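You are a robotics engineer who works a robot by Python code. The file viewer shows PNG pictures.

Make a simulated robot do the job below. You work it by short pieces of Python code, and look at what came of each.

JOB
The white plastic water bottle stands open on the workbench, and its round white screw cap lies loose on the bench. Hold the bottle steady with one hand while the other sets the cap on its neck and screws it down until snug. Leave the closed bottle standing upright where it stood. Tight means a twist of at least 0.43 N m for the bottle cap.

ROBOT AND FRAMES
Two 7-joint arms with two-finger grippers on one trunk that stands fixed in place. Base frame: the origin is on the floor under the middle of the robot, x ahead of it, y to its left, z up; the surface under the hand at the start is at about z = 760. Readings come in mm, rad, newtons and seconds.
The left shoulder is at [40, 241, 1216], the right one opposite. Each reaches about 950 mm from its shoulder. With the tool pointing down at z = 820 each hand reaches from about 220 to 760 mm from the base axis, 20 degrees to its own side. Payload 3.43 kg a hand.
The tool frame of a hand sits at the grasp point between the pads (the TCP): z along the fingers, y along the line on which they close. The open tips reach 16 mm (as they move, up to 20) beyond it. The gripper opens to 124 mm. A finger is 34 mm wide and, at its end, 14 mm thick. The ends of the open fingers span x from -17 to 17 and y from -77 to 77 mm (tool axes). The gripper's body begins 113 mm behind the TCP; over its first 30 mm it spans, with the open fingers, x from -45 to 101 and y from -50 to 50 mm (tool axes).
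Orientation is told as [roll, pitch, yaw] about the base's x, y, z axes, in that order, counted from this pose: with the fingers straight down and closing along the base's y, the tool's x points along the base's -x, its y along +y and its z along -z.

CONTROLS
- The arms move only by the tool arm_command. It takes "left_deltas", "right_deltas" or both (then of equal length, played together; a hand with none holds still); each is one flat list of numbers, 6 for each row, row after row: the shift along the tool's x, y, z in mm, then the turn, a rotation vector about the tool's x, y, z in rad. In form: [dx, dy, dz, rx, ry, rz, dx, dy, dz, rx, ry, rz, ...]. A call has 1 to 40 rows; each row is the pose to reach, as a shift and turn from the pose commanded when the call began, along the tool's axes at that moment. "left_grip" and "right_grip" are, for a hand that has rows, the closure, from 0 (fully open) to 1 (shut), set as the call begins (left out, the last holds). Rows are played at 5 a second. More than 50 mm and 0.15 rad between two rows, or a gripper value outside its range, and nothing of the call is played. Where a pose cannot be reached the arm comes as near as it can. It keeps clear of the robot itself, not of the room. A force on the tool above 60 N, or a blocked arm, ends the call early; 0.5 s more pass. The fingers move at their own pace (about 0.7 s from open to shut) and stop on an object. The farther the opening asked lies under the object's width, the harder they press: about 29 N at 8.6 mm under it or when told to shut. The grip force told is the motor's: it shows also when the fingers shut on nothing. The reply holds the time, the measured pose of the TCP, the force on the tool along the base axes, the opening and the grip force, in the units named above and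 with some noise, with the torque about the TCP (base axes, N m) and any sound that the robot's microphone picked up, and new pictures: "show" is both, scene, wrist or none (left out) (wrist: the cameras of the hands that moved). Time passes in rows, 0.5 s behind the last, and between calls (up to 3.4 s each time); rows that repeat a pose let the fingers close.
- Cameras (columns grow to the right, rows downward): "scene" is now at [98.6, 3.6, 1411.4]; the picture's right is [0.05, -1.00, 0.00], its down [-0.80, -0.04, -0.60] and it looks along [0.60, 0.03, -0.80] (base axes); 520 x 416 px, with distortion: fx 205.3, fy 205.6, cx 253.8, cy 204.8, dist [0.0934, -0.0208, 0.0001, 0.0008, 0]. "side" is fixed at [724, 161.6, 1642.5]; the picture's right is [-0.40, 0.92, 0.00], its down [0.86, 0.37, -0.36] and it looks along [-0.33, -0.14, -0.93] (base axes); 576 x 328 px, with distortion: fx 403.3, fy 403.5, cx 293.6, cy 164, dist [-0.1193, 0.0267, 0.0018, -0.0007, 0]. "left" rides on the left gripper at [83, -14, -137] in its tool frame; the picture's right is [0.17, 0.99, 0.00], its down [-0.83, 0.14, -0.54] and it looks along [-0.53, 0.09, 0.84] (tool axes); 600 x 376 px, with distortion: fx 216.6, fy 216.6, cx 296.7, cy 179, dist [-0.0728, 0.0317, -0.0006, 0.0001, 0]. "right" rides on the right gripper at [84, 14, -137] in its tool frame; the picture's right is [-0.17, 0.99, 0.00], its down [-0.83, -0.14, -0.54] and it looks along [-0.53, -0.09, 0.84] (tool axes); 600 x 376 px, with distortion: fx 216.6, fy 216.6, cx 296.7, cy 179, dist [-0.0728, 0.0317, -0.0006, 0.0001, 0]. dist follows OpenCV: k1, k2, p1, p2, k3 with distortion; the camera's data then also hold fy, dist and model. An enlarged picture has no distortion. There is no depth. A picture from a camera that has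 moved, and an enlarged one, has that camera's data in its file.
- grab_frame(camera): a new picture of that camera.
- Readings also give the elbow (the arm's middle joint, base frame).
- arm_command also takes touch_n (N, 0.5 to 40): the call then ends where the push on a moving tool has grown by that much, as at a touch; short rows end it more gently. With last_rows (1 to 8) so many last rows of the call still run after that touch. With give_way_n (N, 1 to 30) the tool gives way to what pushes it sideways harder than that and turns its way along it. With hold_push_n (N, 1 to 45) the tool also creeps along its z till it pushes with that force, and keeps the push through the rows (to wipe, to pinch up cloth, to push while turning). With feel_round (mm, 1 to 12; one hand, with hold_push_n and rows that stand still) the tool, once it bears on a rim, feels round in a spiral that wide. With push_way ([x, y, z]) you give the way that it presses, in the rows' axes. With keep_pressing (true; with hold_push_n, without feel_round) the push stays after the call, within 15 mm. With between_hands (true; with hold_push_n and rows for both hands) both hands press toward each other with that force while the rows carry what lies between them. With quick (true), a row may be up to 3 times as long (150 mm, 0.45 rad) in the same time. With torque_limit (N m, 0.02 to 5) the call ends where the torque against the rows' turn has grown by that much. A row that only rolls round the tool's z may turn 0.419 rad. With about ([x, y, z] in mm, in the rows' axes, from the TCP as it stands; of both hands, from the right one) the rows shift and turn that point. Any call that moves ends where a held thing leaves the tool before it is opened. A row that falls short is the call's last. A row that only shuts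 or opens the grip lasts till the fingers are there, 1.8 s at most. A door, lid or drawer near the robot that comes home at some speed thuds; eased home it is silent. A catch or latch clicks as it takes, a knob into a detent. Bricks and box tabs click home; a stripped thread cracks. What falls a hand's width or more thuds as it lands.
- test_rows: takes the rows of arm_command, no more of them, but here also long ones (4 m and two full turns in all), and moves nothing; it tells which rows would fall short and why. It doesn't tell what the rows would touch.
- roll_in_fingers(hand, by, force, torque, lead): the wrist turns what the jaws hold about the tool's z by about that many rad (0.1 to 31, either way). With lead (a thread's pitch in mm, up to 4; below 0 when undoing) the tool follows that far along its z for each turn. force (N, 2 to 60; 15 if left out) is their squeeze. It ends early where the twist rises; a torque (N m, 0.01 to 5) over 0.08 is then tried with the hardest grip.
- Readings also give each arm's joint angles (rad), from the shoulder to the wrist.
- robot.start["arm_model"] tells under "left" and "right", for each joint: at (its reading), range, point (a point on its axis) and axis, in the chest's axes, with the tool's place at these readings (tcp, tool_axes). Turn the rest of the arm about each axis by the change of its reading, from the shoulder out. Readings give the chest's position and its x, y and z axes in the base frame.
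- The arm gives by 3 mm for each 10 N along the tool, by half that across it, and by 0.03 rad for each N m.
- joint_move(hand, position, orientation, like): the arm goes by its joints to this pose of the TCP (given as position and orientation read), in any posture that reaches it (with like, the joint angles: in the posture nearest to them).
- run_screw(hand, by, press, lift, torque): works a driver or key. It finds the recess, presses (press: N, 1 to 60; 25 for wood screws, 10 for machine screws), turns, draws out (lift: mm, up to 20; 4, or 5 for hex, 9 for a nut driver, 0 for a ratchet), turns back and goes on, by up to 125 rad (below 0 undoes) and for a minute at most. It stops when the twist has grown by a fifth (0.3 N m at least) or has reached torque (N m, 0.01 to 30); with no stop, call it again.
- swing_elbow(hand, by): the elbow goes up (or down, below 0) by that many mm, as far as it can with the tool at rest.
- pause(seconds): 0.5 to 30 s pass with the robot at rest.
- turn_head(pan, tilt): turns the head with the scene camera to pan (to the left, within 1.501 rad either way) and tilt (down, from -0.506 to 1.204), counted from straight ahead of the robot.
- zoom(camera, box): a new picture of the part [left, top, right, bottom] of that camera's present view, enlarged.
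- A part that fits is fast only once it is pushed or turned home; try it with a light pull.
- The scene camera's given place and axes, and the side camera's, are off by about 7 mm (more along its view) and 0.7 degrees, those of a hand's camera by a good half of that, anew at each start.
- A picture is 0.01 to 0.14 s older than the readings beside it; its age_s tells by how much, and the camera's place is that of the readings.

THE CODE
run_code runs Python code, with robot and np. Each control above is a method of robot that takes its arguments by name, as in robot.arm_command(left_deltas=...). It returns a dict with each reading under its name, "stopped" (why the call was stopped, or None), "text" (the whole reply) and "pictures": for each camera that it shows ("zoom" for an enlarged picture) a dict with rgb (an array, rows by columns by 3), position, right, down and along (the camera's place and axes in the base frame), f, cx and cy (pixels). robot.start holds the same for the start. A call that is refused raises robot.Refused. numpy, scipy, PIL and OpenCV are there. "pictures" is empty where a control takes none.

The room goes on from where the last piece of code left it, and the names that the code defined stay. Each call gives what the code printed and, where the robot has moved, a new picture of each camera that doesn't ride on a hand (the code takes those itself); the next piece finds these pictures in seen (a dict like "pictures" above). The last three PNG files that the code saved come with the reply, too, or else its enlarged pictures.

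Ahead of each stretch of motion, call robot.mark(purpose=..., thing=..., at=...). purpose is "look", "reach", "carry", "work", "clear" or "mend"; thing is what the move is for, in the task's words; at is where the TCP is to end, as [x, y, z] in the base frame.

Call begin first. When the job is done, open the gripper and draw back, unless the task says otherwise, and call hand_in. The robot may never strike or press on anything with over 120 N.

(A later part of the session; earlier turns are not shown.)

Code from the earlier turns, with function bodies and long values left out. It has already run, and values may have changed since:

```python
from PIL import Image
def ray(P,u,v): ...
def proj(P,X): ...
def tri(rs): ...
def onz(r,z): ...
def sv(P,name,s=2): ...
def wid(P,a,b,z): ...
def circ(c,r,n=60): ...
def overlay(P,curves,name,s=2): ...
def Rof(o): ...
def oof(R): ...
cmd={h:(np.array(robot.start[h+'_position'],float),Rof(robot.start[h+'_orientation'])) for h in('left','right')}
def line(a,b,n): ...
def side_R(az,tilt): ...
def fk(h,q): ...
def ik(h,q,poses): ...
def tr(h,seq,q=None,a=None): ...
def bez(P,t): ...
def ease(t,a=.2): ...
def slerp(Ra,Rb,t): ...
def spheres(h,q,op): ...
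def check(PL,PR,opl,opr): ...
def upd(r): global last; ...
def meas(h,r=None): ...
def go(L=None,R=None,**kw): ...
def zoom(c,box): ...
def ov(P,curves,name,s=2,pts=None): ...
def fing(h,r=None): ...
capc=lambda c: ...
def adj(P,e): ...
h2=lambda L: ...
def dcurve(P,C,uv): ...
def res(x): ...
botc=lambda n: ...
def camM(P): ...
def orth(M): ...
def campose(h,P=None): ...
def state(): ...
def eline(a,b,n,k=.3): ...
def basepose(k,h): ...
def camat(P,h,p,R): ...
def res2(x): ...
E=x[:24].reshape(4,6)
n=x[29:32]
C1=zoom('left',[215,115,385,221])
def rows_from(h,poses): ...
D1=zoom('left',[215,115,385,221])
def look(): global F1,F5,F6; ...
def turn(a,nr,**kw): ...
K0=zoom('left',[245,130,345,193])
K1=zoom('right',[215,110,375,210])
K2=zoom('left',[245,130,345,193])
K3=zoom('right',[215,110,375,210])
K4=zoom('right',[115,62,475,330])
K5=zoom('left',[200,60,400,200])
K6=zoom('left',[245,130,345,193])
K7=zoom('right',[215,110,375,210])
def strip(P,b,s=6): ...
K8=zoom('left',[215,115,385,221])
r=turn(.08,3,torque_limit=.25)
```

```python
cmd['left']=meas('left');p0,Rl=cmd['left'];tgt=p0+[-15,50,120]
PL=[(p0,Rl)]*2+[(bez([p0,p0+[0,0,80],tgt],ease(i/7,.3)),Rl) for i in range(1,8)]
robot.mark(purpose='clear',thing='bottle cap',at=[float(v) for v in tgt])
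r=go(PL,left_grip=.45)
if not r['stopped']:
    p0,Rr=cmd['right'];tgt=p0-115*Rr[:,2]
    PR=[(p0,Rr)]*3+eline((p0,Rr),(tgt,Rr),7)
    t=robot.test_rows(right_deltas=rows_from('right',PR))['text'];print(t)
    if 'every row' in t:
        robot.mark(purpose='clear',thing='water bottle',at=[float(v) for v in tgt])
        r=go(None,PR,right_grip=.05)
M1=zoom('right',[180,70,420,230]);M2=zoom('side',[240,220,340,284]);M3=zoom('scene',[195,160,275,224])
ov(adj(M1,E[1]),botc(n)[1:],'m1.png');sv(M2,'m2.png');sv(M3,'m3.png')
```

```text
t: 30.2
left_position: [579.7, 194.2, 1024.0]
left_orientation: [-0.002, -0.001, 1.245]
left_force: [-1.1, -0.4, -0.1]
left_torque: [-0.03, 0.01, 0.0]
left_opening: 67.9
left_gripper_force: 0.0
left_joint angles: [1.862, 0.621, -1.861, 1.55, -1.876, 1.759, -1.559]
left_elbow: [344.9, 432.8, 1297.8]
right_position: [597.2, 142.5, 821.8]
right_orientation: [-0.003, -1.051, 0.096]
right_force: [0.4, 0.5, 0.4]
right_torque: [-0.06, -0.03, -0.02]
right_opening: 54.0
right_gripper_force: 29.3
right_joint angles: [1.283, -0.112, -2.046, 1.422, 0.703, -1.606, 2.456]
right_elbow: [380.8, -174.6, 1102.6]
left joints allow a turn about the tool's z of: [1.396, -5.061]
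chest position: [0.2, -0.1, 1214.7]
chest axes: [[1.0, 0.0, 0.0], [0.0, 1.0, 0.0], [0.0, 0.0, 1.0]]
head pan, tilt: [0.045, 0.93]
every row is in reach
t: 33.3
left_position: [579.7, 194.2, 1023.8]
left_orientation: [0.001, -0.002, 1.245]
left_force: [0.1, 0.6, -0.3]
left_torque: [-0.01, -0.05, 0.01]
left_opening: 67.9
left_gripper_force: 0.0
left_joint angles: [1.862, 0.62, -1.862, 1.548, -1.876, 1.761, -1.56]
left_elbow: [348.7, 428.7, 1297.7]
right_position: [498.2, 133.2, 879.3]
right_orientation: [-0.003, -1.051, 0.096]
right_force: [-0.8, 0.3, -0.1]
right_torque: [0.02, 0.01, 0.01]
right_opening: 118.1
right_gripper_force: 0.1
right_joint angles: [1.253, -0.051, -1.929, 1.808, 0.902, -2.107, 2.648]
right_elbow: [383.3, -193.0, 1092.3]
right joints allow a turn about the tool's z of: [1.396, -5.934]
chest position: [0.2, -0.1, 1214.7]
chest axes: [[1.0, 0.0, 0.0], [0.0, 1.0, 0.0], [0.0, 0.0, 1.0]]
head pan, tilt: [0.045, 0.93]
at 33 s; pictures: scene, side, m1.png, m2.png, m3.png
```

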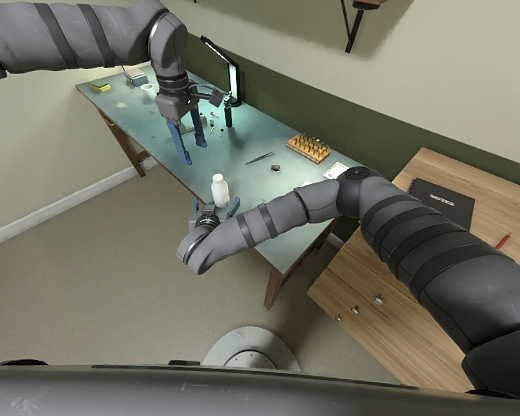

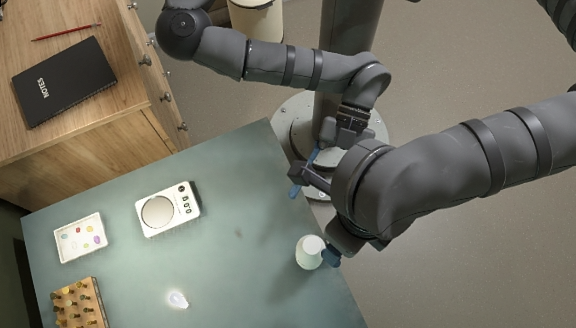

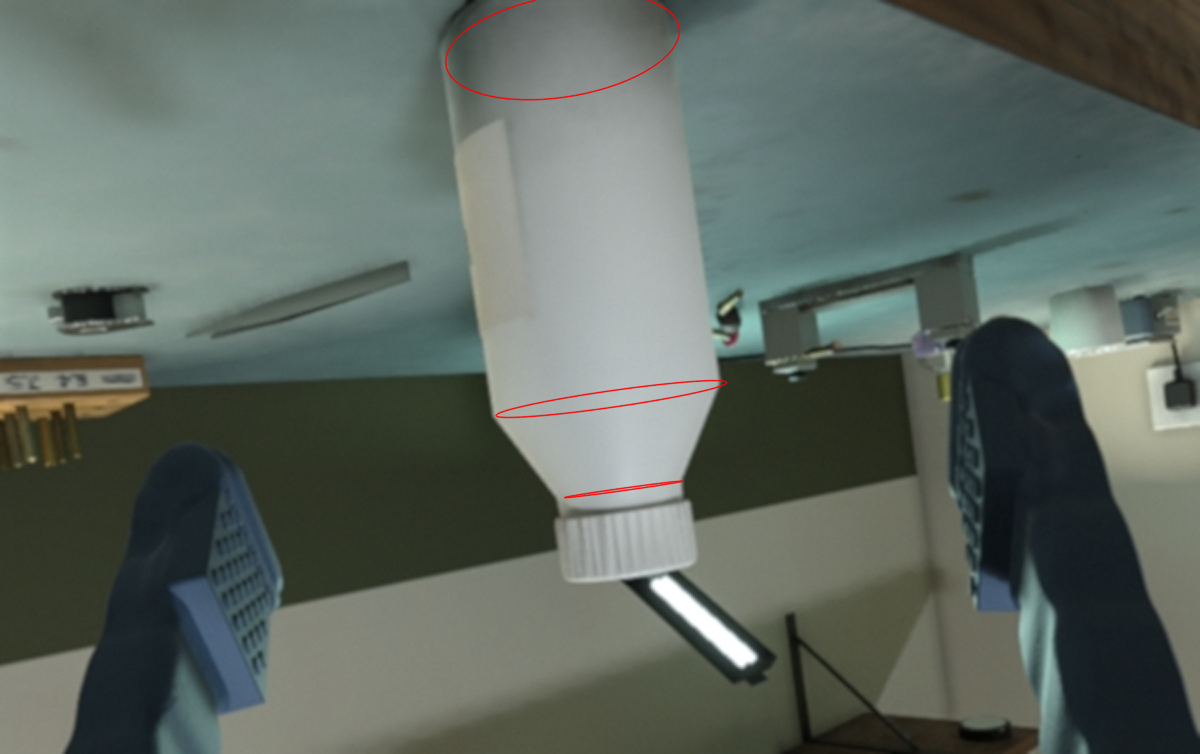

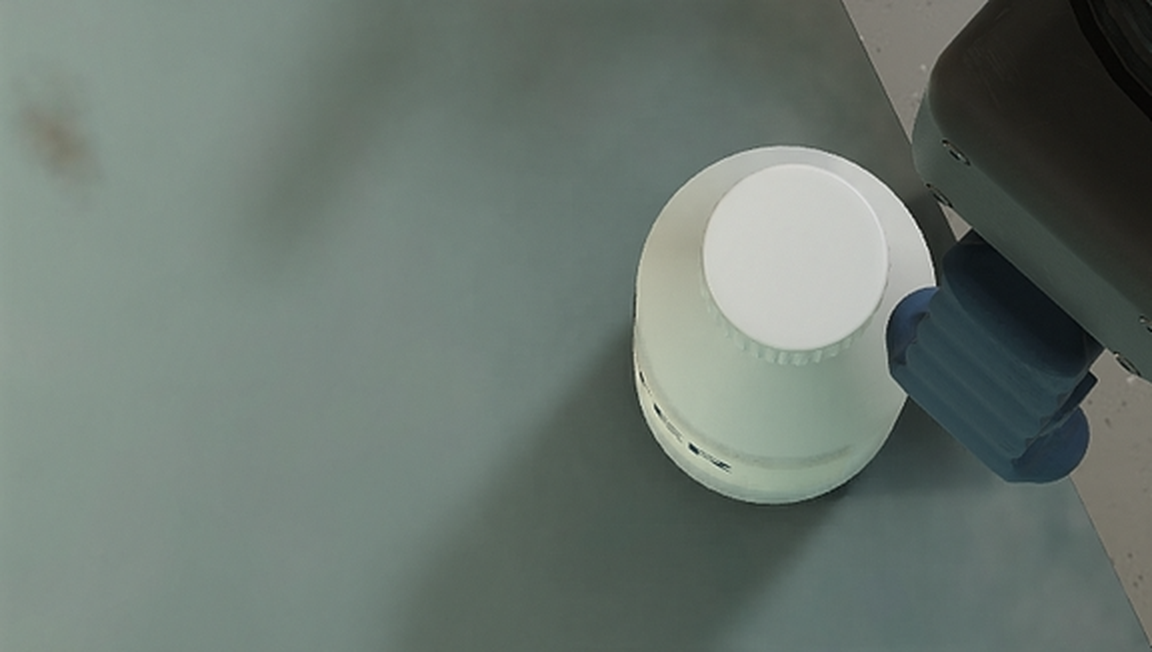

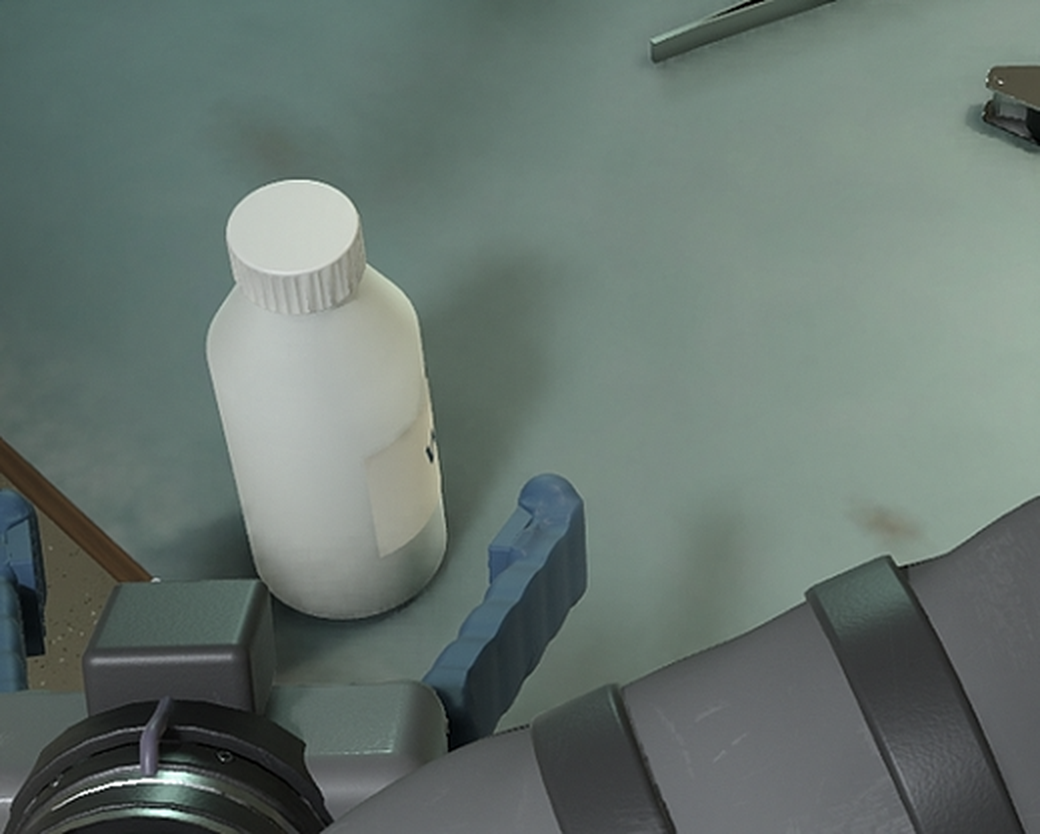

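Request:
hand_in()

```text
Handed in.
```

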